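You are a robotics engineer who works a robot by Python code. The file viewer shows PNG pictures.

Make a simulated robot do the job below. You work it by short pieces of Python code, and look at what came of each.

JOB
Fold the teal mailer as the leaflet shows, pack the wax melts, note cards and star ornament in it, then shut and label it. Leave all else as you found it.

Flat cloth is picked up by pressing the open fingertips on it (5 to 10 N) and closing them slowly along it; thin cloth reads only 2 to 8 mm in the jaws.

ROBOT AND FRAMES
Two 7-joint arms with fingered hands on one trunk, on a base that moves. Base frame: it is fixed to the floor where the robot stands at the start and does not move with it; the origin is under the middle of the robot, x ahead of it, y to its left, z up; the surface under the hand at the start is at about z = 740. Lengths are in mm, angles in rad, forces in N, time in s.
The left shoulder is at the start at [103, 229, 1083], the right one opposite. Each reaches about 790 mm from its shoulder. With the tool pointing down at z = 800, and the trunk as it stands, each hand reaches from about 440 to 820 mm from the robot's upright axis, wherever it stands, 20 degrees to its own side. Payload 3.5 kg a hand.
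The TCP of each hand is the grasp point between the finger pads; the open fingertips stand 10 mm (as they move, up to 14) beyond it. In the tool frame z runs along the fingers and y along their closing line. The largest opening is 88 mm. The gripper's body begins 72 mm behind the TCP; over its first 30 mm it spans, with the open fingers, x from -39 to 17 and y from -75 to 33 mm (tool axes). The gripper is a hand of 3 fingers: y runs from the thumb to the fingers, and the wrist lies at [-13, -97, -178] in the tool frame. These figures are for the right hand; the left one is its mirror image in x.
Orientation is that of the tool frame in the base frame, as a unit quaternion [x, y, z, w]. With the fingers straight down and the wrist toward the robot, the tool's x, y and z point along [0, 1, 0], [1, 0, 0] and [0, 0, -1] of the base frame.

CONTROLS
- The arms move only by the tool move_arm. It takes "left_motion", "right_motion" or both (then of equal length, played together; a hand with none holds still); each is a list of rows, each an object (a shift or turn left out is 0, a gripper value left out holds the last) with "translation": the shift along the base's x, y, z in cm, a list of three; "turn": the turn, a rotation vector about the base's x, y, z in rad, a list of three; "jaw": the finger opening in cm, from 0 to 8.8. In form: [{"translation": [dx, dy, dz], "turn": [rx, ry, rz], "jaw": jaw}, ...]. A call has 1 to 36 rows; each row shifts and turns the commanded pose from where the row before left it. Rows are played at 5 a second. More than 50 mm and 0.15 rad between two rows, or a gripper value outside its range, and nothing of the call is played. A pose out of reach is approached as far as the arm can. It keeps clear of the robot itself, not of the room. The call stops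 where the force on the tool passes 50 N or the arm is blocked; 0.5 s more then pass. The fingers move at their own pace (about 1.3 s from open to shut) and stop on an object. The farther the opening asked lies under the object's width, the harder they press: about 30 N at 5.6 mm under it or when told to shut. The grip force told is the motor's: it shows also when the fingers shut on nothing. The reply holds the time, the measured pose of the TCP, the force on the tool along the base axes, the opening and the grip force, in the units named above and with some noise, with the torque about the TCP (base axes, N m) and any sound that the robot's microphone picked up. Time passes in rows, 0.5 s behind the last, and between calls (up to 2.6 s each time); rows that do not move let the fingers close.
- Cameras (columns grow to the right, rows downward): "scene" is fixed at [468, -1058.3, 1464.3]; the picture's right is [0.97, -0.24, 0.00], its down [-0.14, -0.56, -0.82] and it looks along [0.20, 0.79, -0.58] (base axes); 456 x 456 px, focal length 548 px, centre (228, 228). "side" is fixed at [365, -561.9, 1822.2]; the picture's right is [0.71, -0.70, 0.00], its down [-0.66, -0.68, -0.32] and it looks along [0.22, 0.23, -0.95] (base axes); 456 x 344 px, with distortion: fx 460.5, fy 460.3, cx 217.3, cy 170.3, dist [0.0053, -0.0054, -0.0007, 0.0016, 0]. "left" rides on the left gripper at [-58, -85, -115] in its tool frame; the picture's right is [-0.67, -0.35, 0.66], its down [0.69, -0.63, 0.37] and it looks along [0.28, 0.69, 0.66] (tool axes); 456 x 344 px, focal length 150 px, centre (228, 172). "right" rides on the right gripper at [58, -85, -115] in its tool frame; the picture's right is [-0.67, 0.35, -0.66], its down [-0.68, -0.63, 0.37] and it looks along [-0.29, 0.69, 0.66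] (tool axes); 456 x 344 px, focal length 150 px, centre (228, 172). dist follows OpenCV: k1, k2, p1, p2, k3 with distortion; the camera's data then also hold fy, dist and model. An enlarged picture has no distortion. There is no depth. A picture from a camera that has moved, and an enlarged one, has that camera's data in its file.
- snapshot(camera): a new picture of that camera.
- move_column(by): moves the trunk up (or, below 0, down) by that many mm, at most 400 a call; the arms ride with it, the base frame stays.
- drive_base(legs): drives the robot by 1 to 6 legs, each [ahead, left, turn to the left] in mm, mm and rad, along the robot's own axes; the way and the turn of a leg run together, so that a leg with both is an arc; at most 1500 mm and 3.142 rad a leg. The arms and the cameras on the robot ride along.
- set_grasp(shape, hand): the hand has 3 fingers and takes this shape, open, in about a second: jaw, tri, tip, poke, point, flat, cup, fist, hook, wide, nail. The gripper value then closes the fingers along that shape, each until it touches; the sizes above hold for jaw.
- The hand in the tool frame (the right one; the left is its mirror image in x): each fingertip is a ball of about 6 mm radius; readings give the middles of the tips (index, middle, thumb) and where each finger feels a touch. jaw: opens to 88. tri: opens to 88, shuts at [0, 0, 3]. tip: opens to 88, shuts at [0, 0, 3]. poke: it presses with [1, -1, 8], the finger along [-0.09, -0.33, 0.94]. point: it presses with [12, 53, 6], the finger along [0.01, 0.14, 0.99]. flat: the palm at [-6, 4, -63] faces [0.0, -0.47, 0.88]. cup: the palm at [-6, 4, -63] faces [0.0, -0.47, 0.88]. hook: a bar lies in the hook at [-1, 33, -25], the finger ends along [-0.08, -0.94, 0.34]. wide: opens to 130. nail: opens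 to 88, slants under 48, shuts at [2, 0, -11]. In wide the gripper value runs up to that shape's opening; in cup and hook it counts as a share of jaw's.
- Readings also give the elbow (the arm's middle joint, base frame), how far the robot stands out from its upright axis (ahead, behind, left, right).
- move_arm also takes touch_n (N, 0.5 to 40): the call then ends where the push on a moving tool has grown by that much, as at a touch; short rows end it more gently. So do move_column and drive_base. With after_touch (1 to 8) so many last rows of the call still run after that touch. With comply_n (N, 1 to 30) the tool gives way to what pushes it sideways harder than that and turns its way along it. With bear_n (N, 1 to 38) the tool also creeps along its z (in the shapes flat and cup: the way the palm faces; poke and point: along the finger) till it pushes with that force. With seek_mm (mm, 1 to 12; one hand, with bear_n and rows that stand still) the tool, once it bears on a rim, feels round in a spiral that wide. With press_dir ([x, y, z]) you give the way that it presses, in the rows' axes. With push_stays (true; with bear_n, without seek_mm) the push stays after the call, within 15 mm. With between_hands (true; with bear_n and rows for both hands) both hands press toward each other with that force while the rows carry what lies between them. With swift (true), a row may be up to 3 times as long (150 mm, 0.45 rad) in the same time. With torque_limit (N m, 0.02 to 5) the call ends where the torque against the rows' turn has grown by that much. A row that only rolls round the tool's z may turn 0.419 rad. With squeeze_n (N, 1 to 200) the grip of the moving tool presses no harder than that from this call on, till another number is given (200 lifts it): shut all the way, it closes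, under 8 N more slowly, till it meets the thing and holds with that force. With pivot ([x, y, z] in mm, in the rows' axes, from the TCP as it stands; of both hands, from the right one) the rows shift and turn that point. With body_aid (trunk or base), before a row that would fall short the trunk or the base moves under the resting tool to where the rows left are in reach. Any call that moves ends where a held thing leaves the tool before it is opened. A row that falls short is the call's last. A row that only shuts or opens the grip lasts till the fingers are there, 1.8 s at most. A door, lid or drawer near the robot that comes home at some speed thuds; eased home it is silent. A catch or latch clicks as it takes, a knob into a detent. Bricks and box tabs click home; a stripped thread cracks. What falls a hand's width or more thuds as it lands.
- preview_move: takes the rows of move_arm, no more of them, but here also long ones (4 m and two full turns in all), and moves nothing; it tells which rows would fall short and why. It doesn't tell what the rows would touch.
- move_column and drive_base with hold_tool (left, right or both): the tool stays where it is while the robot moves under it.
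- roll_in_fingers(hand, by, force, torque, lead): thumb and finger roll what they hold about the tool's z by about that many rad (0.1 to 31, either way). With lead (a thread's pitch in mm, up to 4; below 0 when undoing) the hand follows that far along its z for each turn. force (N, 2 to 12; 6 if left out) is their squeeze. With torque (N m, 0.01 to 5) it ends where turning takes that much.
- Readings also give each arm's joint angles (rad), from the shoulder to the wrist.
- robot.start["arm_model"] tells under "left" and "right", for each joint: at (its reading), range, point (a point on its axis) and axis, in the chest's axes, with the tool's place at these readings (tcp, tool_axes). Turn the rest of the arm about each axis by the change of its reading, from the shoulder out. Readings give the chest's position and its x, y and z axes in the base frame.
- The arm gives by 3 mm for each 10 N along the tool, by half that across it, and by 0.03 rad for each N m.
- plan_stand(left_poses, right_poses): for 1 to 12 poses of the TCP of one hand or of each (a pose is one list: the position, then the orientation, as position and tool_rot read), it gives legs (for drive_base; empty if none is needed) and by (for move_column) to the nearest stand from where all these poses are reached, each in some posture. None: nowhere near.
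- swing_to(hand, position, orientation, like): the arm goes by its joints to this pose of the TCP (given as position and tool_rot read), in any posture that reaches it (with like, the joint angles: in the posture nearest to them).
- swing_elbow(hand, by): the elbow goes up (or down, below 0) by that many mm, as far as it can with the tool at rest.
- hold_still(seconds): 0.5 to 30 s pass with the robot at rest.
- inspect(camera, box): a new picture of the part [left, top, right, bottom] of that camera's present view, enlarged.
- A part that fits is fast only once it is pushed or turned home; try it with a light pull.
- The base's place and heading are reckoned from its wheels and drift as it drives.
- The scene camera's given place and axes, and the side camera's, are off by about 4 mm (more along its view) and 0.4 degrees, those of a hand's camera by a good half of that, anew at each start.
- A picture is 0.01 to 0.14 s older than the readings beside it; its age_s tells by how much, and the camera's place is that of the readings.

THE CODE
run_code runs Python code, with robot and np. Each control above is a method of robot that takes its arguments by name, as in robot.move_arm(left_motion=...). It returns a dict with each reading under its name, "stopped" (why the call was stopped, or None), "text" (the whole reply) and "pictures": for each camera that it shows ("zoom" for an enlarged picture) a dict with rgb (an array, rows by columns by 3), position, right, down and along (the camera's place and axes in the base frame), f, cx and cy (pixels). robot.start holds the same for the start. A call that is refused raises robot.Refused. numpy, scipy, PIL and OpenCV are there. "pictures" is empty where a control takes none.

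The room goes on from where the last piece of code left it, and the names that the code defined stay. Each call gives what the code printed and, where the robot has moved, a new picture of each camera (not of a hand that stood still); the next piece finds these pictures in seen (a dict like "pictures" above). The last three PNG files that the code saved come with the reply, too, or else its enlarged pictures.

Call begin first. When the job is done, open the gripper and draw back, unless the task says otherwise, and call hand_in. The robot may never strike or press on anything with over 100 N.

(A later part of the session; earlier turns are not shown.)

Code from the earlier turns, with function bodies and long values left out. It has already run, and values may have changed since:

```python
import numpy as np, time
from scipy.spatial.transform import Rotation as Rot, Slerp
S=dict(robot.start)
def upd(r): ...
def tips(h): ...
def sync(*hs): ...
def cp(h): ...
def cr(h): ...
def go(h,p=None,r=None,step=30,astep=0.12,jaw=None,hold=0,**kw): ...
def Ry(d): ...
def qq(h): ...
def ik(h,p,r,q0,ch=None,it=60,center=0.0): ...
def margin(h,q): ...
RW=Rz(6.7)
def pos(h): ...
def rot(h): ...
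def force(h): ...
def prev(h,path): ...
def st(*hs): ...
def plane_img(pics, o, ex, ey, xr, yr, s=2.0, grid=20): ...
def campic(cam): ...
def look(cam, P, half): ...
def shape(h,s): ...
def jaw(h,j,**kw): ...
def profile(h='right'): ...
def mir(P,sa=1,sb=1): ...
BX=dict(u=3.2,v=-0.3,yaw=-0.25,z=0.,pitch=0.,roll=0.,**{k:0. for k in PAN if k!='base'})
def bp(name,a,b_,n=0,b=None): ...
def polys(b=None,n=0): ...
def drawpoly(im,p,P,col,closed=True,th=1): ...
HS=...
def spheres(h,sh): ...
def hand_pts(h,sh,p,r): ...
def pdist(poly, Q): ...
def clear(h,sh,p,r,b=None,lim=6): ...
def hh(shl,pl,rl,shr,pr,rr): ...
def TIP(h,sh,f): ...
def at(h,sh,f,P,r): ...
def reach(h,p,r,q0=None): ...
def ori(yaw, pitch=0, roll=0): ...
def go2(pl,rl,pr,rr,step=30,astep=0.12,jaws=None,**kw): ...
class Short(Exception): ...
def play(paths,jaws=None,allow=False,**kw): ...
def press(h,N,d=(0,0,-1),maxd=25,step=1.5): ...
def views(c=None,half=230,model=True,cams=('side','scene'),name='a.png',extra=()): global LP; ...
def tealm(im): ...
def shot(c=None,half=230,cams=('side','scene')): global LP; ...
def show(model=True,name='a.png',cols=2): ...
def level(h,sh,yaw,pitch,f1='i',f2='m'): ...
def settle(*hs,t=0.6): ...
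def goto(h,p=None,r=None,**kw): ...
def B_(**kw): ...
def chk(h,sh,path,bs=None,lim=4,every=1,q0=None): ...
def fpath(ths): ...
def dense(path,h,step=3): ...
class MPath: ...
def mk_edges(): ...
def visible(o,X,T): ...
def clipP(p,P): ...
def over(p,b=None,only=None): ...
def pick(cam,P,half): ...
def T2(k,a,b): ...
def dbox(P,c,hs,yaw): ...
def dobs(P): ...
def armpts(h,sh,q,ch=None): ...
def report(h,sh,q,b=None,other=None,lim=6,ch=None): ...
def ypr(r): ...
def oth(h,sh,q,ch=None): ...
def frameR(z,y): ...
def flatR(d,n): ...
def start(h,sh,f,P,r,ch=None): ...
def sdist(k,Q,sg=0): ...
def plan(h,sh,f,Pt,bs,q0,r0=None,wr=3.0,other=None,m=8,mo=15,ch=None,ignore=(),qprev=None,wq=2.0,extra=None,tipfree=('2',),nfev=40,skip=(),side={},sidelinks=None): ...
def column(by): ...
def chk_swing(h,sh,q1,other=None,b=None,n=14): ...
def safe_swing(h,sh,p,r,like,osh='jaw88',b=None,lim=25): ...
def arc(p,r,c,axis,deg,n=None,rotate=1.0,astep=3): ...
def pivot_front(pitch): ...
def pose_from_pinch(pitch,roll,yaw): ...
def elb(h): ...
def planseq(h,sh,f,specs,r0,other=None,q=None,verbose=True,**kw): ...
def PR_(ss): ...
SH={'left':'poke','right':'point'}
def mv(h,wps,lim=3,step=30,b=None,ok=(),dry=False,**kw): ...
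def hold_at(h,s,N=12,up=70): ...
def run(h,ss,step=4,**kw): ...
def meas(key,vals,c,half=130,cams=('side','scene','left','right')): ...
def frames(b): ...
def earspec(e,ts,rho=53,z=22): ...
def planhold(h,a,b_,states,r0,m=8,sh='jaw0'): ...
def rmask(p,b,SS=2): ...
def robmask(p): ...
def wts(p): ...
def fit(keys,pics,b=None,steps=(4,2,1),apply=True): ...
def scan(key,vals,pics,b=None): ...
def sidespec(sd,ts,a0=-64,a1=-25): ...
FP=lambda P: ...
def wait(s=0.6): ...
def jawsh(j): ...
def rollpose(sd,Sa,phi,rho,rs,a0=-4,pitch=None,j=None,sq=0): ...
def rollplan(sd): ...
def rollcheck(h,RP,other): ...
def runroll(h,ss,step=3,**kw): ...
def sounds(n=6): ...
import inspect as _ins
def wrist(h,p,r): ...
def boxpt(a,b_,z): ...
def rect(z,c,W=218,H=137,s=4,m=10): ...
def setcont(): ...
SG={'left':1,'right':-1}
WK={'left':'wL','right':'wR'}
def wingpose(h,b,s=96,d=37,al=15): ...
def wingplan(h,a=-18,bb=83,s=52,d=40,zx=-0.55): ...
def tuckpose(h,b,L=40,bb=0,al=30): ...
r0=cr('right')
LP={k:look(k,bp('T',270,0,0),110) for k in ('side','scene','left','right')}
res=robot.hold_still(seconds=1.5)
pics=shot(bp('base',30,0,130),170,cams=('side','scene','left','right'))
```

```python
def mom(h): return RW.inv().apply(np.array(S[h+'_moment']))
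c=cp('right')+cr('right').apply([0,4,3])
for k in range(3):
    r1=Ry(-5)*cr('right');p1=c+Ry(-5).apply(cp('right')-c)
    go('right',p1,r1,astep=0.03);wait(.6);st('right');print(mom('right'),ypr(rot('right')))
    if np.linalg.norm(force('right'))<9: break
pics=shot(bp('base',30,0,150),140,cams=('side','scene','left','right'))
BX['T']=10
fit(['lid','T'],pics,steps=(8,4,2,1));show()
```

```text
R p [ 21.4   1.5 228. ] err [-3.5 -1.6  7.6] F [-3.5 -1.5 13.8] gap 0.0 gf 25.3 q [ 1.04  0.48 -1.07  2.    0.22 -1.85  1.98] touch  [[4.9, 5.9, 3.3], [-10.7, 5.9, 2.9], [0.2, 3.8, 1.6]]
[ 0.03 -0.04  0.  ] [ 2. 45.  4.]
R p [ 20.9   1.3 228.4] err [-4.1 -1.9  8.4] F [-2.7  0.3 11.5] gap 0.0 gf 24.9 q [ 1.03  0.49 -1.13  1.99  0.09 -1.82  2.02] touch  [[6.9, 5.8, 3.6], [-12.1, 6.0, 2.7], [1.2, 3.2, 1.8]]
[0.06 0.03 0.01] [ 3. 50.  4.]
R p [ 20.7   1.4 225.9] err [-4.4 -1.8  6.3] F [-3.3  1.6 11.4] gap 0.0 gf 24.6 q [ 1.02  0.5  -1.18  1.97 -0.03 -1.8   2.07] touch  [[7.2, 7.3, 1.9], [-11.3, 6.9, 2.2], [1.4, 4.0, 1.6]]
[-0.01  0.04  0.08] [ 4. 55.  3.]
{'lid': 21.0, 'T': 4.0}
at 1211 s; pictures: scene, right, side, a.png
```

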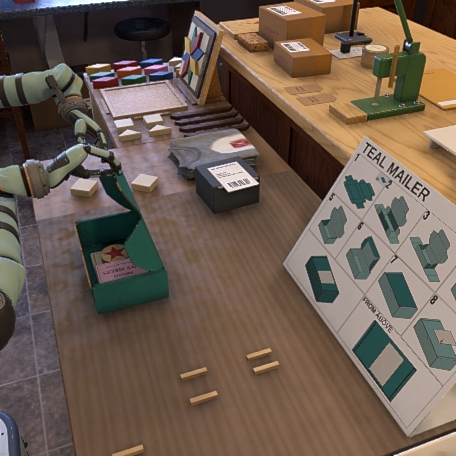

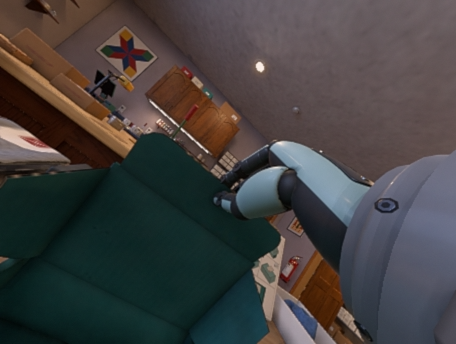

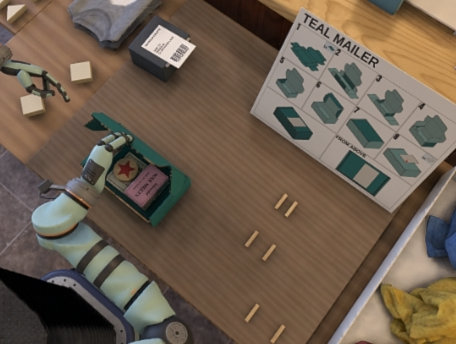

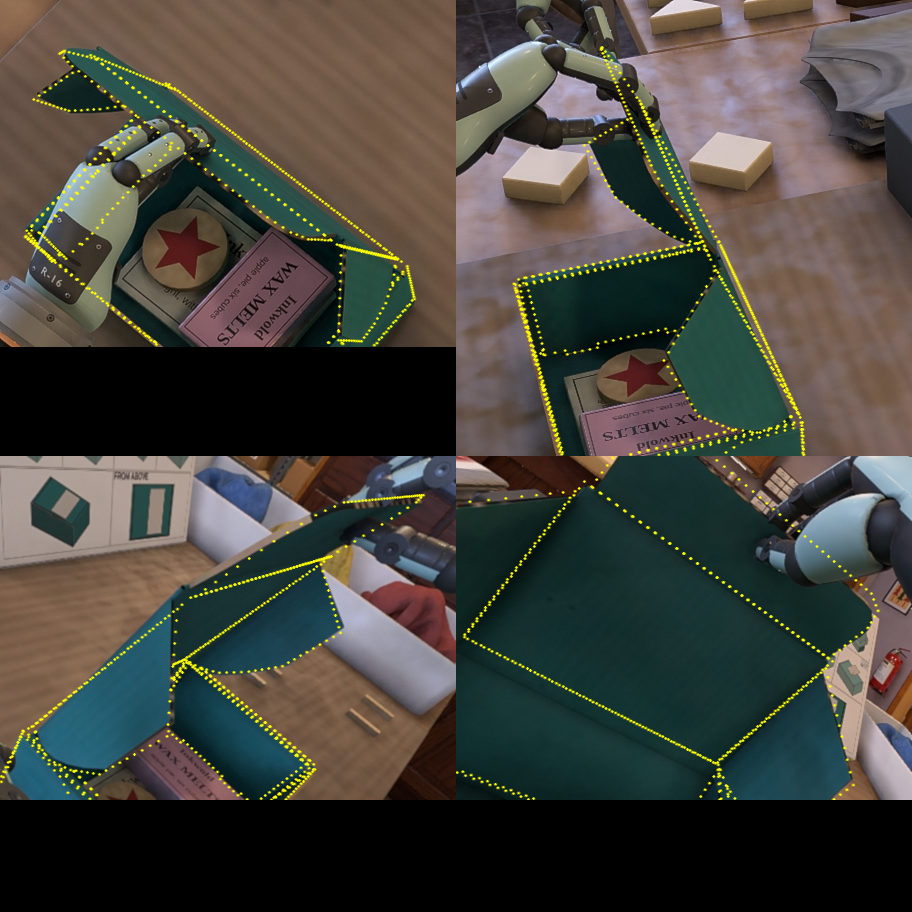

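```python
for k in range(5):
    go('right',cp('right')+[0,0,-2],step=1);wait(.5);st('right')
    if np.linalg.norm(force('right'))>17 or np.linalg.norm(force('right'))<8: break
pics=shot(bp('base',30,0,150),140,cams=('side','scene','left','right'))
def fit2(pics,k1,v1,k2,v2):
    best=[]
    for a in v1:
        b=dict(BX);b[k1]=a;b[k2]=v2[0];best.append((a,))
show(False)
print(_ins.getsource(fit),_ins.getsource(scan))
```

```text
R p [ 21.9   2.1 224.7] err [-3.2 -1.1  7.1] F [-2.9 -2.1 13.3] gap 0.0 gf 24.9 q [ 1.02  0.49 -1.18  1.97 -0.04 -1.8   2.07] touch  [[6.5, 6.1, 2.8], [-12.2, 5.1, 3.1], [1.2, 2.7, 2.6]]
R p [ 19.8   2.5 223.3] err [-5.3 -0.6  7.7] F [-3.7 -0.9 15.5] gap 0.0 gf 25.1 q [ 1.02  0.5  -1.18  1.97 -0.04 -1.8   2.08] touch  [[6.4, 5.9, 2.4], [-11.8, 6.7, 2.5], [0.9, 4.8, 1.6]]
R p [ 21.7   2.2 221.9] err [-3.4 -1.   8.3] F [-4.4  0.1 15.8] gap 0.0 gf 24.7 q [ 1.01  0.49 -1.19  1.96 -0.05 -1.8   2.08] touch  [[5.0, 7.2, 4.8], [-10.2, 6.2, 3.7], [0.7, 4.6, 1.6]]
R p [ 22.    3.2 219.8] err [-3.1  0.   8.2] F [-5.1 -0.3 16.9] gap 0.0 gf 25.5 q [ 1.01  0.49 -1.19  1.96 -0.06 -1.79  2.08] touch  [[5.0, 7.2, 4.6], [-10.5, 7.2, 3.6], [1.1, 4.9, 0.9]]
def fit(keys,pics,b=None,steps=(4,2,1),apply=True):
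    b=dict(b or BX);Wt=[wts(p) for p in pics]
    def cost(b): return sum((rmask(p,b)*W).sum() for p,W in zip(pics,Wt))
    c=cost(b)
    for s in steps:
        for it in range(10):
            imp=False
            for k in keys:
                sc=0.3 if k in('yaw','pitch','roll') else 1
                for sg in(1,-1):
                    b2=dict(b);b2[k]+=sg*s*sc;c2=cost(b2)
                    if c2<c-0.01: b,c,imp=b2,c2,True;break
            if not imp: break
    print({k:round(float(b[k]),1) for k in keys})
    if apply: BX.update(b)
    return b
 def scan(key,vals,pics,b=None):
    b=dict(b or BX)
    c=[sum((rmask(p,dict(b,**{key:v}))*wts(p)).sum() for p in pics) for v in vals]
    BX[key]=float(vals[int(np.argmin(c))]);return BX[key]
at 1216 s; pictures: scene, right, side, a.png
```

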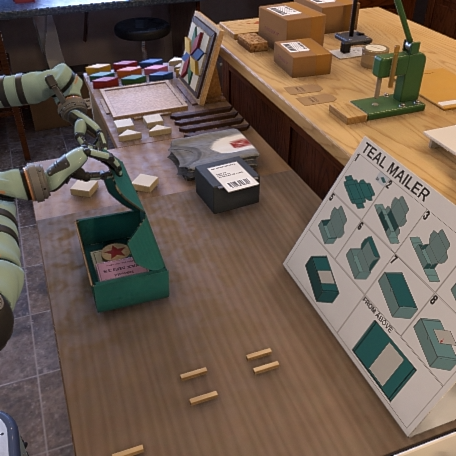

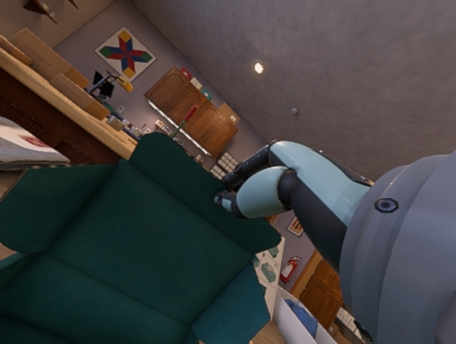

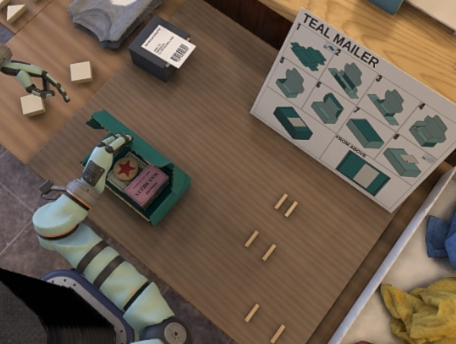

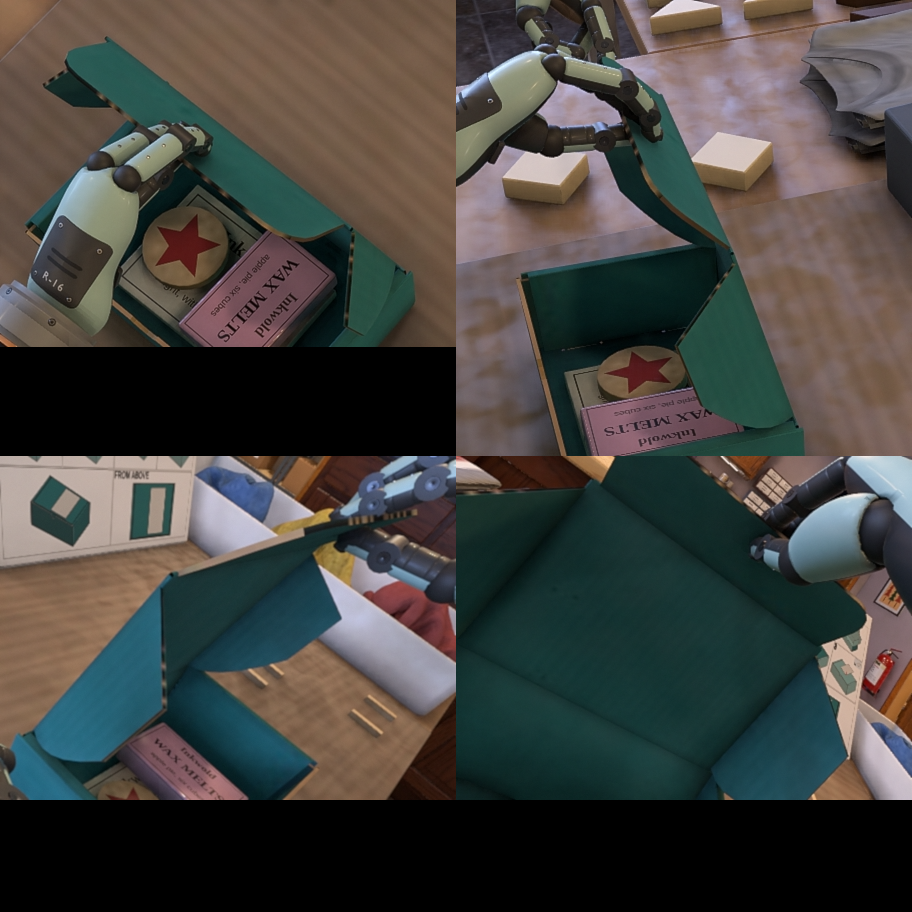

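```python
def grid2(pics,k1,v1,k2,v2):
    Wt=[wts(p) for p in pics];C=np.array([[sum((rmask(p,B_(**{k1:a,k2:c}))*W).sum() for p,W in zip(pics,Wt)) for c in v2] for a in v1])
    i,j=np.unravel_index(C.argmin(),C.shape);BX[k1]=float(v1[i]);BX[k2]=float(v2[j]);print(k1,v1[i],k2,v2[j])
grid2(pics,'lid',np.arange(8,23,2),'T',np.arange(10,50,5))
fit(['u','v','yaw','lid','T','wL','wR'],pics,steps=(2,1,.5));show()
def inpan(k,P,b=None):
    R,t=frames(b or BX)[k];return (np.array(P)-t)@R
print(inpan('T',tips('right'))-[262,0,0])
```

```text
lid 16 T 25
{'u': 12.9, 'v': 2.5, 'yaw': -0.3, 'lid': 16.0, 'T': 26.0, 'wL': 60.0, 'wR': 61.0}
[[36.35  5.49 -5.61]
 [36.71 -9.39 -5.55]
 [38.67  1.68  4.04]]
at 1216 s; pictures: a.png
```

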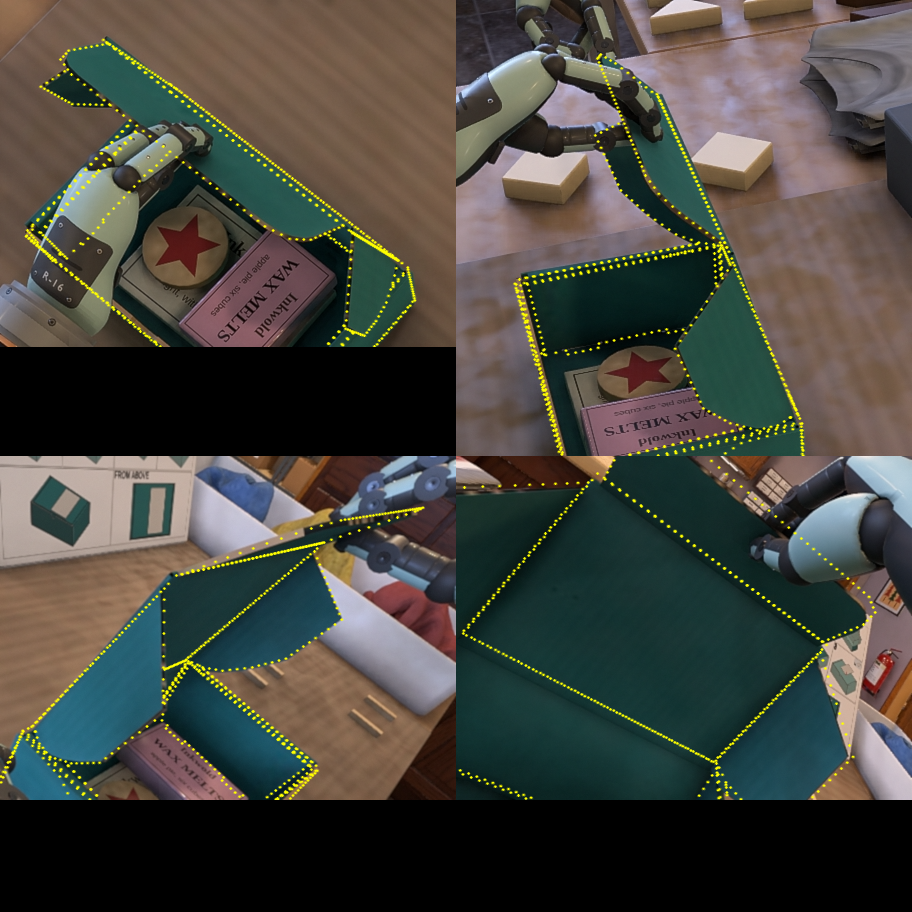

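```python
def tp2(T_,lid,lead,off):
    b=B_(T=T_,lid=lid);P=bp('T',262+37.5,1.5,0,b);r=Ry(-lead)*tuckpose('right',b,al=5)[1]
    return P-r.apply([0,4,3])+np.array(off),r
print(tp2(26,16,15,[0,0,0])[0],pos('right'),cp('right'),ypr(tp2(26,16,15,[0,0,0])[1]))
path=[tp2(36,12.5,13,[3,0,-7]),tp2(46,9,11,[2.5,0,-5.5]),tp2(56,5.5,9,[2,0,-4.5]),tp2(66,2,7,[2,0,-4])]
for w in path:
    r=play({'right':dense([w],'right',1.5)},touch_n=5);wait(.5);st('right')
    if r['stopped'] or np.linalg.norm(force('right'))>20: break
pics=shot(bp('base',30,0,150),140,cams=('side','scene','left','right'))
grid2(pics,'lid',np.arange(-2,17,2),'T',np.arange(30,80,5));fit(['u','v','yaw','lid','T'],pics,steps=(2,1));show()
print(inpan('T',tips('right'))-[262,0,0])
```

```text
[ 21.75   3.69 220.98] [ 22.02   3.15 219.8 ] [ 25.12   3.15 211.56] [ 4. 55.  3.]
R p [ 26.    2.9 218.5] err [-3.6 -0.8  6. ] F [-2.9  0.4 13.3] gap 0.0 gf 24.4 q [ 1.02  0.5  -1.25  1.91 -0.18 -1.77  2.15] touch  [[6.1, 7.6, 3.7], [-10.2, 6.1, 3.7], [1.1, 5.0, 1.3]]
R p [ 31.6   2.  216.8] err [-2.8 -1.6  5.2] F [-3.3 -0.3 10. ] gap 0.0 gf 25.1 q [ 1.03  0.5  -1.28  1.86 -0.28 -1.76  2.2 ] touch  [[6.7, 6.7, 4.2], [-13.7, 6.4, 3.8], [1.3, 4.0, 0.7]]
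R p [ 36.1   1.1 214.2] err [-3.5 -2.5  4.7] F [-2.   1.3  8.5] gap 0.0 gf 24.4 q [ 1.04  0.5  -1.33  1.8  -0.36 -1.75  2.27] touch  [[7.0, 7.9, 4.2], [-12.6, 7.5, 3.4], [1.1, 3.8, 0.9]]
R p [ 43.3   2.1 210.7] err [-2.5 -1.5  4.5] F [-1.9 -1.8  8.5] gap 0.0 gf 24.8 q [ 1.03  0.47 -1.36  1.72 -0.46 -1.75  2.34] touch  [[6.1, 6.5, 4.5], [-12.2, 6.6, 4.3], [0.7, 3.5, 0.8]]
lid 2 T 65
{'u': 12.9, 'v': 2.5, 'yaw': -0.3, 'lid': 2.0, 'T': 63.0}
[[ 37.97   6.24  -4.11]
 [ 37.2  -11.66  -4.39]
 [ 40.55   1.11   5.92]]
at 1224 s; pictures: scene, right, side, a.png
```

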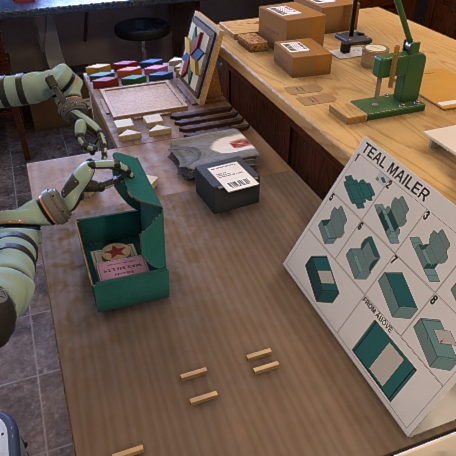

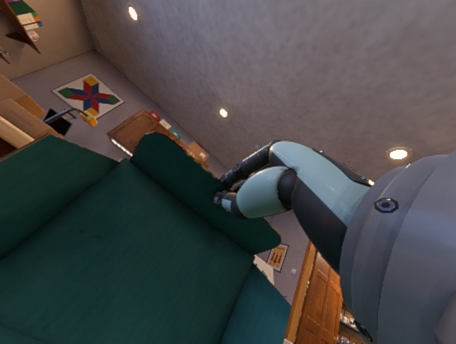

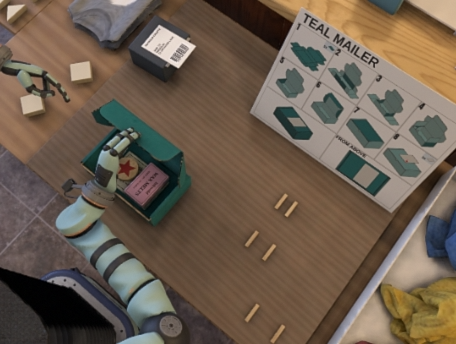

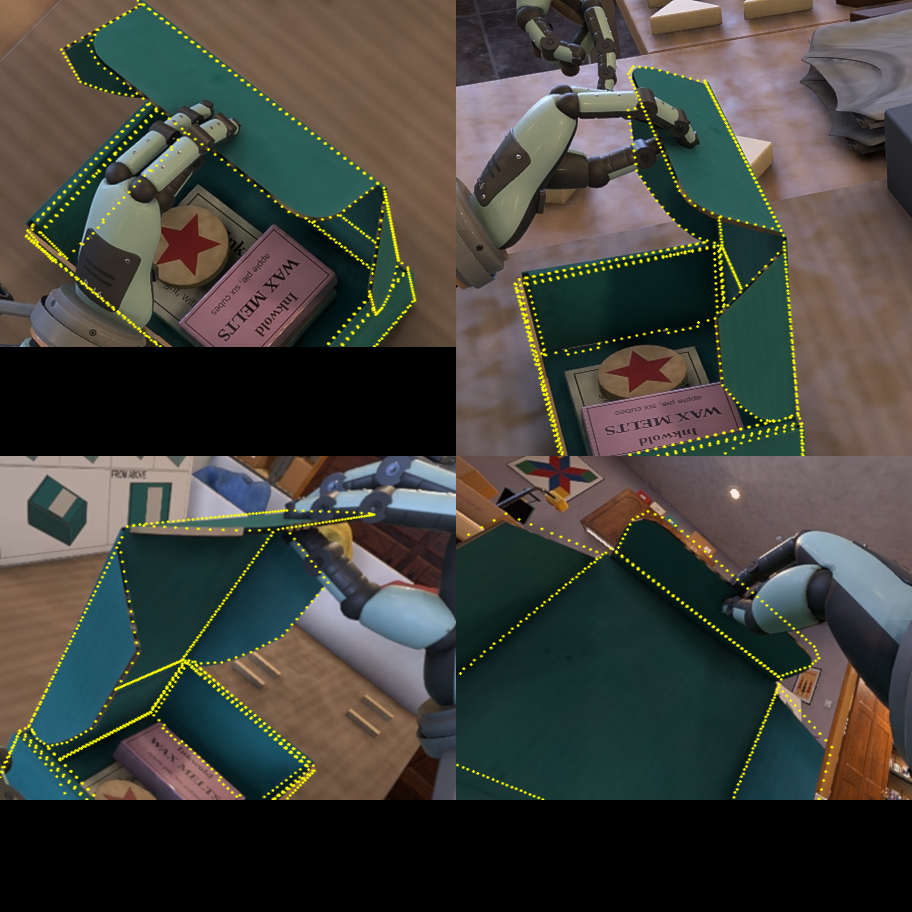

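```python
sp=[(76,-1,5,[1.5,0,-3.5]),(86,-4,2,[1,0,-3]),(93,-6,0,[1,0,-3]),(99,-8,-2,[1,0,-3])]
path=[tp2(*a) for a in sp];q=qq('right')
for a,w in zip(sp,path):
    q,e=ik('right',*w,q,center=.2);print(a[:2],np.round(q,2),{k:v for k,v in report('right',jawsh(3),q,B_(T=a[0],lid=a[1]),lim=25).items() if k!='T'})
print(prev('right',path))
for w in path:
    r=play({'right':dense([w],'right',1.5)},touch_n=5);wait(.5);st('right')
    if r['stopped'] or np.linalg.norm(force('right'))>15: break
pics=shot(bp('base',30,0,150),140,cams=('side','scene','left','right'))
grid2(pics,'lid',np.arange(-12,3,2),'T',np.arange(80,111,5));fit(['u','v','yaw','lid','T'],pics,steps=(2,1));show()
print(inpan('T',tips('right'))-[262,0,0])
```

```text
(76, -1) [ 0.92  0.41 -1.24  1.59 -0.74 -1.59  2.31] {}
(86, -4) [ 0.85  0.35 -1.16  1.49 -0.94 -1.5   2.34] {}
(93, -6) [ 0.81  0.31 -1.1   1.41 -1.09 -1.44  2.39] {'F': (24.8, 'wrist')}
(99, -8) [ 0.79  0.27 -1.06  1.35 -1.19 -1.42  2.44] {'F': (13.1, 'wrist')}
every row is in reach
R p [ 46.3   3.2 206.3] err [-4.5 -0.3  4.4] F [-1.1 -1.   6.8] gap 0.0 gf 25.6 q [ 1.03  0.45 -1.38  1.63 -0.57 -1.76  2.42] touch  [[6.3, 6.5, 4.4], [-11.7, 7.1, 4.6], [0.6, 3.7, 1.2]]
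R p [ 54.4   3.2 201.7] err [-1.8 -0.3  4.5] F [-0.7  1.7  7.1] gap 0.0 gf 25.0 q [ 1.02  0.43 -1.4   1.54 -0.65 -1.77  2.49] touch  [[5.4, 7.4, 3.4], [-12.4, 7.1, 4.1], [0.9, 4.0, 1.1]]
R p [ 59.1   2.3 196.7] err [-1.4 -1.2  3.5] F [-0.6  0.9  6.1] gap 0.0 gf 25.0 q [ 1.03  0.4  -1.42  1.45 -0.68 -1.8   2.57] touch  [[5.7, 7.6, 3.9], [-12.3, 5.0, 4.2], [0.2, 3.8, 1.4]]
R p [ 62.4   1.  194. ] err [-2.5 -2.4  4.2] F [-0.6  1.4  4.8] gap 0.0 gf 24.8 q [ 1.03  0.38 -1.42  1.4  -0.72 -1.81  2.61] touch  [[5.9, 6.3, 4.2], [-12.1, 6.6, 3.5], [1.5, 4.3, 1.7]]
lid -10 T 100
{'u': 13.9, 'v': 2.5, 'yaw': -0.6, 'lid': -9.0, 'T': 98.0}
[[ 40.76   6.08  -4.71]
 [ 40.22 -12.35  -5.89]
 [ 44.85  -0.03   3.82]]
at 1231 s; pictures: scene, right, side, a.png
```

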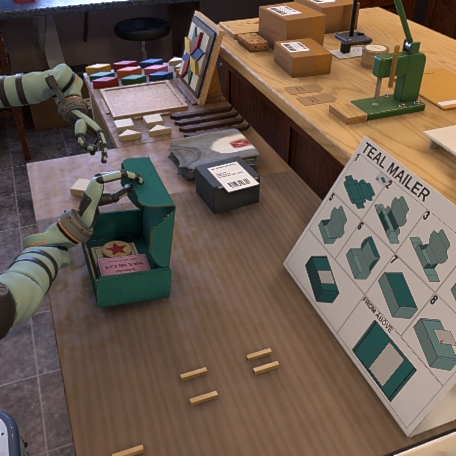

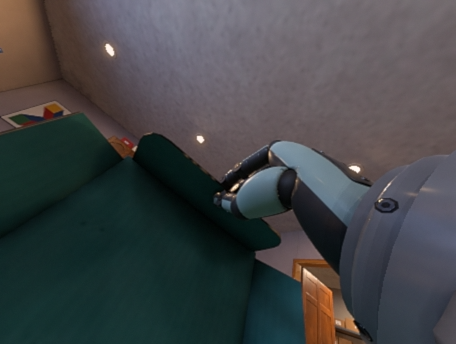

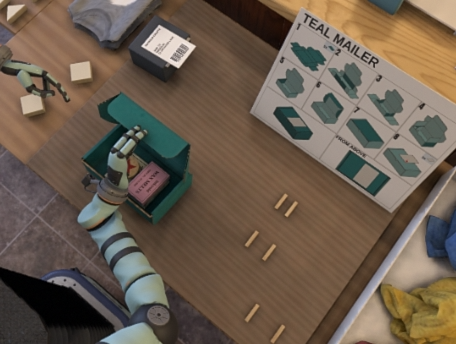

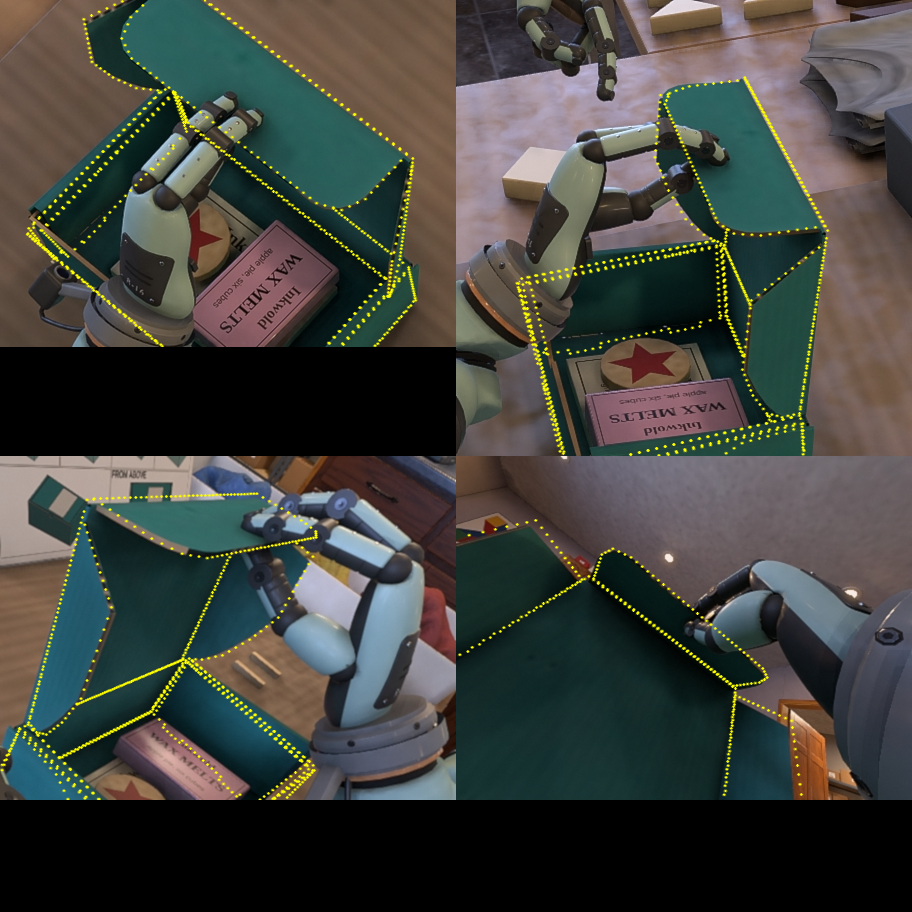

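```python
for a in [(92,-5,0,[0,0,-2]),(84,-1,2,[0,0,-1]),(76,2,3,[0,0,0]),(69,4,4,[-1,0,1])]:
    r=play({'right':dense([tp2(*a)],'right',1.5)});wait(.5);st('right')
jaw('right',14,squeeze_n=25);wait(.5);jaw('right',30);wait(.5);st('right');SH['right']=jawsh(30)
go('right',cp('right')+cr('right').apply([0,0,-45]),step=6,touch_n=3)
go('right',cp('right')+[-20,-40,40],ori(10,50,0),step=15)
pics=shot(bp('base',20,0,110),180,cams=('side','scene','left'))
BX['T']=67;BX['lid']=3
fit(['lid','T','wL','wR'],pics,steps=(4,2,1));fit(['u','v','yaw','lid','T','wL','wR'],pics,steps=(2,1,.5));setcont();show()
```

```text
R p [ 57.    1.7 195.8] err [-1.2 -1.6  1.3] F [-0.9 -0.2  3.8] gap 0.0 gf 25.2 q [ 1.02  0.4  -1.42  1.46 -0.69 -1.8   2.56] touch  [[5.7, 6.0, 3.7], [-12.3, 5.9, 4.6], [-0.1, 4.2, 1.0]]
R p [ 45.7   2.7 199.8] err [-3.6 -0.7  0.8] F [-0.4 -0.2  3.3] gap 0.0 gf 25.0 q [ 1.02  0.42 -1.41  1.54 -0.66 -1.8   2.5 ] touch  [[6.5, 5.1, 4.3], [-11.8, 5.8, 4.0], [1.2, 3.5, 1.3]]
R p [ 43.5   1.3 205.5] err [ 0.6 -2.1  1.8] F [-0.4  2.2  1.4] gap 0.0 gf 25.3 q [ 1.01  0.45 -1.38  1.64 -0.59 -1.78  2.41] touch  [[5.9, 6.3, 4.2], [-12.6, 5.0, 3.7], [0.1, 3.4, 0.8]]
R p [ 37.6   1.5 210.3] err [-0.4 -2.   2.3] F [-0.7  0.4  0.4] gap 0.0 gf 25.0 q [ 1.02  0.47 -1.37  1.72 -0.49 -1.79  2.36] touch  [[5.4, 5.8, 3.8], [-11.7, 6.4, 3.6], [-0.5, 4.0, 0.5]]
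R p [ 37.7   1.5 210.1] err [-0.3 -2.   2.1] F [-0.3 -0.3  0.7] gap 28.5 gf 0.1 q [ 1.02  0.47 -1.37  1.72 -0.49 -1.79  2.36] touch None
{'lid': 5.0, 'T': 63.0, 'wL': 58.0, 'wR': 60.0}
{'u': 15.4, 'v': 2.5, 'yaw': -0.9, 'lid': 5.0, 'T': 63.0, 'wL': 61.0, 'wR': 61.5}
at 1246 s; pictures: scene, right, side, a.png
```

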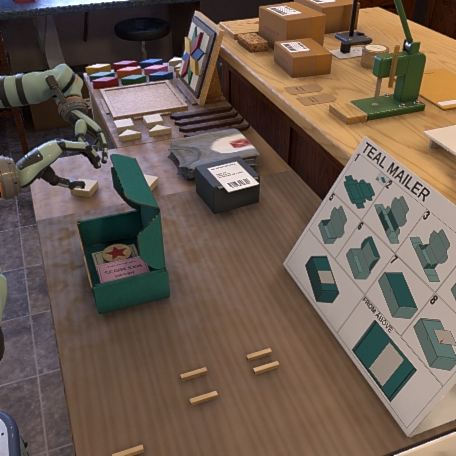

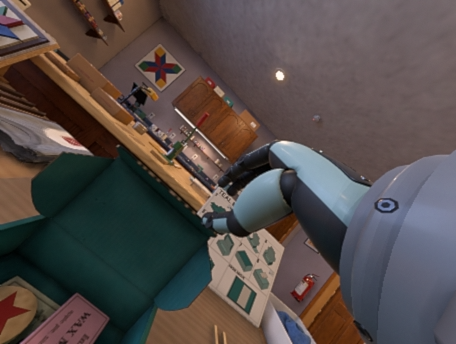

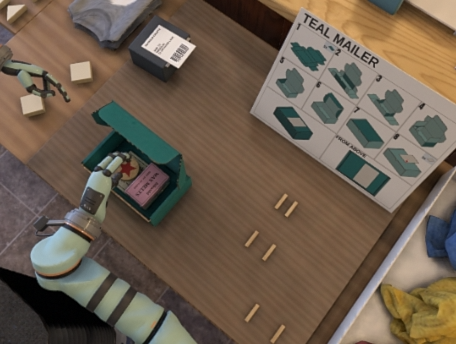

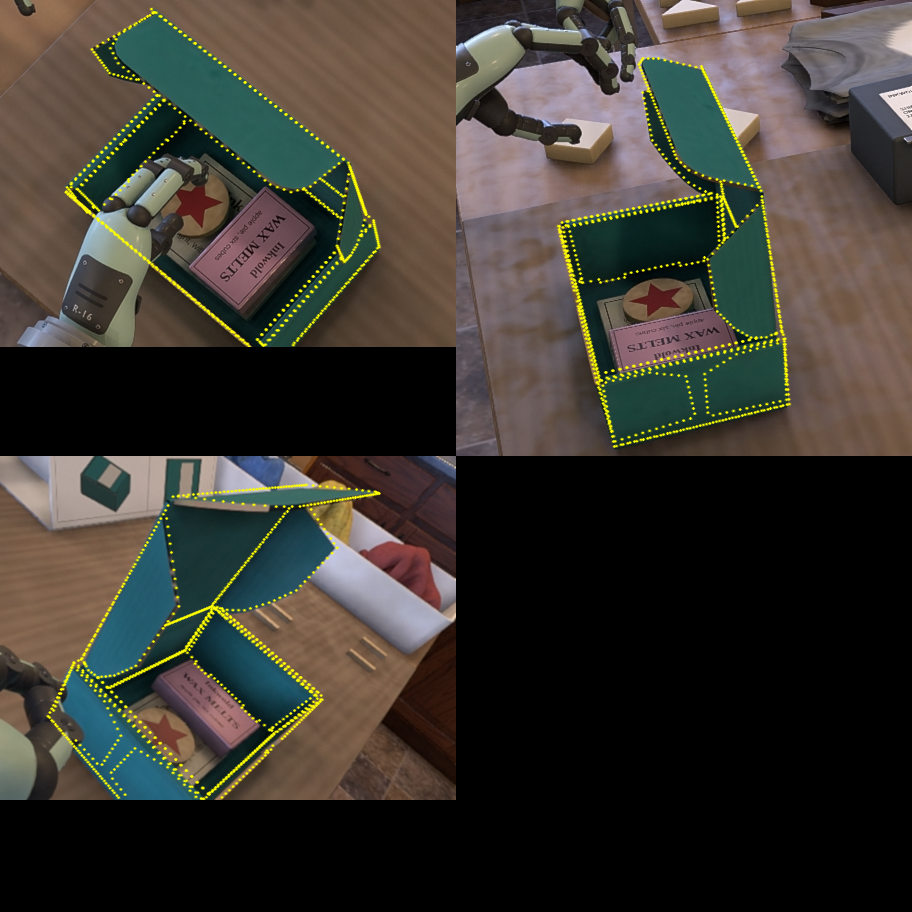

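```python
sync('left','right')
mv('right',[([-40,-150,230],ori(20,20,15)),([20,-220,170],ori(10,-10,45))],lim=10)
mv('left',[cp('left')+[0,20,20]],lim=10)
shape('left','jaw');jaw('left',24,squeeze_n=25);jaw('right',24,squeeze_n=25);wait(1);SH['left']=SH['right']=jawsh(24)
TT={h:np.array(S[h+'_fingertips']) for h in ('left','right')};print(TT,HS[jawsh(24)])
def sidepose(h,w,lid,gap=0,st_=(98,36),ang=38,tilt=18,tdir=45,b0=None):
    sg=SG[h];k=WK[h];b=dict(b0 or BX,**{k:w,'lid':lid});R,t=frames(b)[k]
    es,ed,n=R[:,0],sg*R[:,1],R[:,2]   # n points inward
    y=-np.sin(np.radians(ang))*es-np.cos(np.radians(ang))*ed
    r=frameR(n,y)
    up=np.cos(np.radians(tdir))*es-np.sin(np.radians(tdir))*ed
    x=r.apply([1,0,0]);sgn=np.sign(x@up)
    r=r*Rot.from_rotvec([0,-sgn*np.radians(tilt),0])
    for it in range(5):
        d=r.apply(TT[h])@n;e=max(d[0],d[1])-d[2]
        r=Rot.from_rotvec(np.cross(n,y)*e/36)*r
    P=bp(k,130.8+st_[0],sg*(97.7+st_[1]),-(7.3+gap),b)
    return P-r.apply(TT[h][2]),r
for h in ('left','right'):
    q=qq(h)
    for w,ps in ((92,5),(92,25),(92,45),(92,62)):
        p,r=sidepose(h,w,ps);b=B_(wL=w,wR=w,lid=ps);q,e=ik(h,p,r,q,center=.3)
        print(h,ps,np.round(p),ypr(r),np.round(q,2),round(e,1),round(margin(h,q),2),report(h,SH[h],q,b,lim=15))
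    print(np.round(inpan(WK[h],p+r.apply(TT[h]),b)-[130.8,SG[h]*97.7,0],1))
```

```text
{'left': array([[ -4.9,  17.6,   2.8],
       [  9.4,  18. ,   2.9],
       [  0.6, -19.3,   3.5]]), 'right': array([[  4.9,  17.9,   3.1],
       [ -9.4,  18.4,   3.4],
       [ -0.1, -17.9,   3. ]])} {'i': [[10.0, 24.0, -67.0], [8.0, 28.6, -30.2], [6.0, 24.8, -9.2], [4.76, 17.0, 3.0]], 'm': [[-9.0, 28.0, -69.0], [-9.0, 39.0, -28.4], [-9.0, 29.6, -6.2], [-8.52, 17.299999999999997, 3.0]], 't': [[3.0, -23.2, -76.0], [2.0, -32.6, -44.2], [1.0, -25.0, -16.4], [0.0, -18.299999999999997, 2.0]]}
left 5 [ 61. 110. 152.] [ 62. -65. -51.] [ 0.81  0.77 -0.58  1.45  1.84 -1.    1.46] 0.0 1.02 {'lid': (1.9, 'i2'), 'wL': (-0.2, 'i2')}
left 25 [ 33. 111. 139.] [ 42. -42. -67.] [ 0.59  0.76 -0.51  1.64  1.63 -0.68  1.14] 0.0 0.87 {'lid': (1.9, 'i2'), 'wL': (-0.2, 'i2')}
left 45 [ 12. 111. 116.] [-14.  17. -73.] [ 0.4   0.64 -0.42  1.65  1.81 -0.47  0.41] 0.0 0.86 {'lid': (1.9, 'i2'), 'wL': (-0.2, 'i2')}
left 62 [  0. 111.  92.] [-51.  56. -63.] [ 0.27  0.32 -0.15  1.52  2.11 -0.73 -0.27] 0.0 0.72 {'lid': (1.9, 'i2'), 'eFL': (13.9, 't2'), 'wL': (-0.2, 'i2'), 'SL': (10.4, 't2'), 'PL': (9.7, 't2'), 'IL': (11.7, 't2')}
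[[ 79.6   3.6  -7.3]
 [ 68.7  11.7 -11.6]
 [ 98.   36.   -7.3]]
right 5 [  56. -107.  153.] [-64. -64.  50.] [ 1.06  1.01 -1.11  1.53  2.05 -0.55  1.35] 0.0 0.81 {'lid': (3.0, 'i2'), 'wR': (0.1, 'i2')}
right 25 [  28. -106.  138.] [-44. -41.  67.] [ 0.91  1.07 -1.13  1.71  1.56 -0.13  1.31] 0.0 0.8 {'lid': (3.0, 'i2'), 'wR': (0.1, 'i2')}
right 45 [   7. -106.  115.] [11. 17. 73.] [ 0.64  0.96 -0.94  1.71  1.07  0.12  1.19] 0.0 0.8 {'lid': (3.0, 'i2'), 'wR': (0.1, 'i2')}
right 62 [  -4. -106.   91.] [49. 57. 64.] [ 0.59  0.88 -1.    1.58  0.78  0.49  0.99] 0.0 0.93 {'lid': (3.0, 'i2'), 'eFR': (12.8, 't2'), 'wR': (0.1, 'i2'), 'SR': (9.4, 't2'), 'PR': (8.6, 't2'), 'IR': (10.5, 't2')}
[[ 79.7  -4.9  -7.3]
 [ 68.7 -13.  -11.5]
 [ 98.  -36.   -7.3]]
at 1255 s; pictures: scene, right, left, side
```

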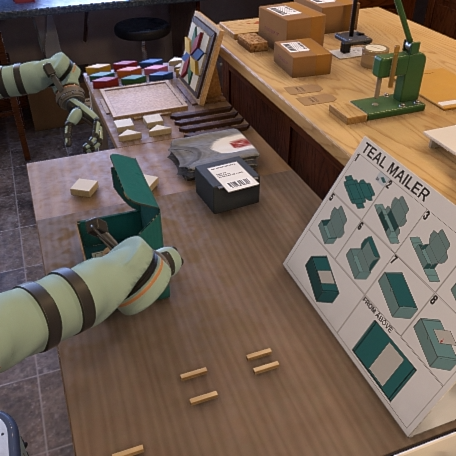

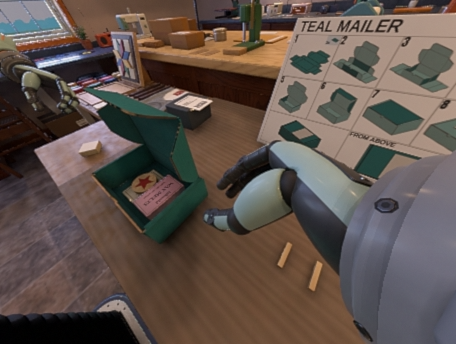

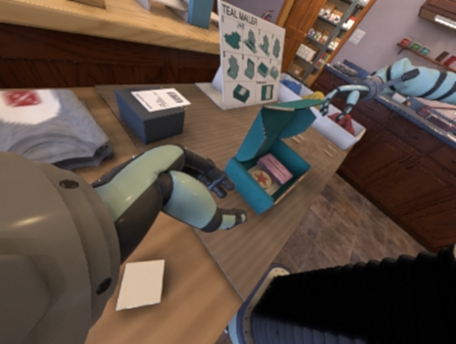

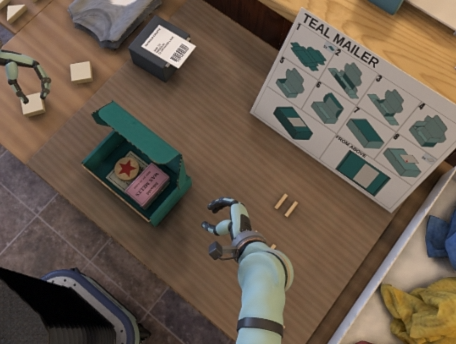

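```python
for tilt,ang,tdir in ((18,38,45),(30,38,45),(30,45,45),(38,45,45),(38,45,60),(30,55,50)):
    out=[]
    for h in ('left','right'):
        q=np.array([0.8,0.75,-0.55,1.45,1.85,-1.1,1.4]);q6=[];mg=[];cl={}
        for ps in (5,20,35,50,62):
            p,r=sidepose(h,92,ps,st_=(98,39),ang=ang,tilt=tilt,tdir=tdir);b=B_(wL=92,wR=92,lid=ps);q,e=ik(h,p,r,q,center=.3);q6.append(round(q[5],2));mg.append(margin(h,q))
            cl.update({k:v for k,v in report(h,SH[h],q,b,lim=9).items() if k!=WK[h]})
        out.append((q6,round(min(mg),2),cl))
    print(tilt,ang,tdir,np.round(inpan(WK[h],p+r.apply(TT[h]),b)-[130.8,SG[h]*97.7,0],1).tolist());print('   ',out)
```

```text
18 38 45 [[79.7, -7.9, -7.3], [68.7, -16.0, -11.5], [98.0, -39.0, -7.3]]
    [([np.float64(-1.04), np.float64(-0.8), np.float64(-0.57), np.float64(-0.53), np.float64(-0.74)], np.float64(0.72), {'lid': (3.8, 'i2'), 'SL': (7.8, 't2'), 'PL': (7.1, 't2')}), ([np.float64(-0.98), np.float64(-0.73), np.float64(-0.46), np.float64(-0.38), np.float64(-0.67)], np.float64(0.72), {'lid': (5.1, 'i2'), 'SR': (6.8, 't2'), 'PR': (6.0, 't2'), 'IR': (8.0, 't2')})]
30 38 45 [[79.3, -8.1, -7.3], [69.4, -15.8, -14.2], [98.0, -39.0, -7.3]]
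    [([np.float64(-1.2), np.float64(-0.93), np.float64(-0.66), np.float64(-0.32), np.float64(0.08)], np.float64(0.73), {'lid': (4.0, 'i2'), 'SL': (8.1, 't2'), 'PL': (7.3, 't2')}), ([np.float64(-1.16), np.float64(-0.9), np.float64(-0.64), np.float64(-0.33), np.float64(-0.01)], np.float64(0.7), {'lid': (5.2, 'i2'), 'SR': (7.0, 't2'), 'PR': (6.1, 't2'), 'IR': (8.1, 't2')})]
30 45 45 [[75.6, -10.6, -7.3], [66.8, -19.5, -14.2], [98.0, -39.0, -7.3]]
    [([np.float64(-1.31), np.float64(-1.04), np.float64(-0.78), np.float64(-0.47), np.float64(-0.11)], np.float64(0.74), {'lid': (5.9, 'i2'), 'SL': (8.0, 't2'), 'PL': (7.2, 't2')}), ([np.float64(-1.27), np.float64(-1.01), np.float64(-0.75), np.float64(-0.45), np.float64(-0.15)], np.float64(0.7), {'lid': (7.1, 'i2'), 'SR': (7.0, 't2'), 'PR': (6.2, 't2'), 'IR': (8.2, 't2')})]
38 45 45 [[75.3, -10.8, -7.3], [67.4, -19.1, -15.9], [98.0, -39.0, -7.3]]
    [([np.float64(-1.43), np.float64(-1.15), np.float64(-0.9), np.float64(-0.63), np.float64(-0.36)], np.float64(0.67), {'lid': (5.8, 'i2'), 'SL': (8.2, 't2'), 'PL': (7.4, 't2')}), ([np.float64(-1.39), np.float64(-1.13), np.float64(-0.89), np.float64(-0.64), np.float64(-0.39)], np.float64(0.63), {'lid': (6.8, 'i2'), 'SR': (7.2, 't2'), 'PR': (6.3, 't2'), 'IR': (8.3, 't2')})]
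38 45 60 [[75.3, -10.8, -7.3], [67.4, -19.1, -15.9], [98.0, -39.0, -7.3]]
    [([np.float64(-1.43), np.float64(-1.15), np.float64(-0.9), np.float64(-0.63), np.float64(-0.36)], np.float64(0.67), {'lid': (5.8, 'i2'), 'SL': (8.2, 't2'), 'PL': (7.4, 't2')}), ([np.float64(-1.39), np.float64(-1.13), np.float64(-0.89), np.float64(-0.64), np.float64(-0.39)], np.float64(0.63), {'lid': (6.8, 'i2'), 'SR': (7.2, 't2'), 'PR': (6.3, 't2'), 'IR': (8.3, 't2')})]
30 55 50 [[71.1, -14.9, -7.3], [63.9, -25.2, -14.2], [98.0, -39.0, -7.3]]
    [([np.float64(-1.49), np.float64(-1.23), np.float64(-0.96), np.float64(-0.68), np.float64(-0.39)], np.float64(0.76), {'lid': (8.8, 'i2'), 'SL': (3.6, 'm2'), 'PL': (3.3, 'm2'), 'IL': (8.7, 'm2')}), ([np.float64(-1.44), np.float64(-1.18), np.float64(-0.92), np.float64(-0.64), np.float64(-0.36)], np.float64(0.71), {'SR': (3.0, 'm2'), 'PR': (2.7, 'm2'), 'IR': (8.3, 'm2')})]
at 1255 s; pictures: none, as the robot has not moved
```

```python
KW=dict(st_=(98,37),ang=42,tilt=36)
def sp_(h,w,lid,gap=0):
    r=sidepose(h,92,lid,**KW)[1];k=WK[h];b=B_(**{k:w,'lid':lid})
    return bp(k,130.8+98,SG[h]*(97.7+37),-(7.3+gap),b)-r.apply(TT[h][2]),r
for h in ('left','right'):
    for w in (61,70,80,88):
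        p,r=sp_(h,w,5);print(h,w,clear(h,SH[h],p,r,B_(wL=w,wR=w),lim=8))
for h in ('left','right'):
    p,r=sp_(h,61,5,gap=8)
    mv(h,[(p+[0,SG[h]*50,15],r),p],lim=5,step=15);goto(h,p,r)
st()
pics=shot(bp('base',30,0,130),190,cams=('side','scene','left','right'));show()
```

```text
left 61 {'wL': (1.6, 't2')}
left 70 {'wL': (1.5, 't2')}
left 80 {'wL': (1.2, 't2')}
left 88 {'lid': (5.2, 'i2'), 'wL': (1.0, 't2')}
right 61 {'wR': (0.7, 't2')}
right 70 {'wR': (0.7, 't2')}
right 80 {'wR': (0.7, 't2')}
right 88 {'lid': (6.3, 'i2'), 'wR': (0.7, 't2')}
L p [ 73.1 136.4 151.9] err [ 0.1  0.7 -0.7] F [0.5 0.  0.3] gap 22.7 gf 0.1 q [ 1.02  0.81 -0.7   1.3   1.96 -1.34  1.49] touch None
R p [  67.8 -133.   155.2] err [ 0.6 -0.7  2.2] F [-1.  -0.7 -0.6] gap 23.1 gf 0.1 q [ 1.44  1.03 -1.51  1.38  2.38 -0.8   1.25] touch None
at 1263 s; pictures: scene, right, left, side, a.png
```

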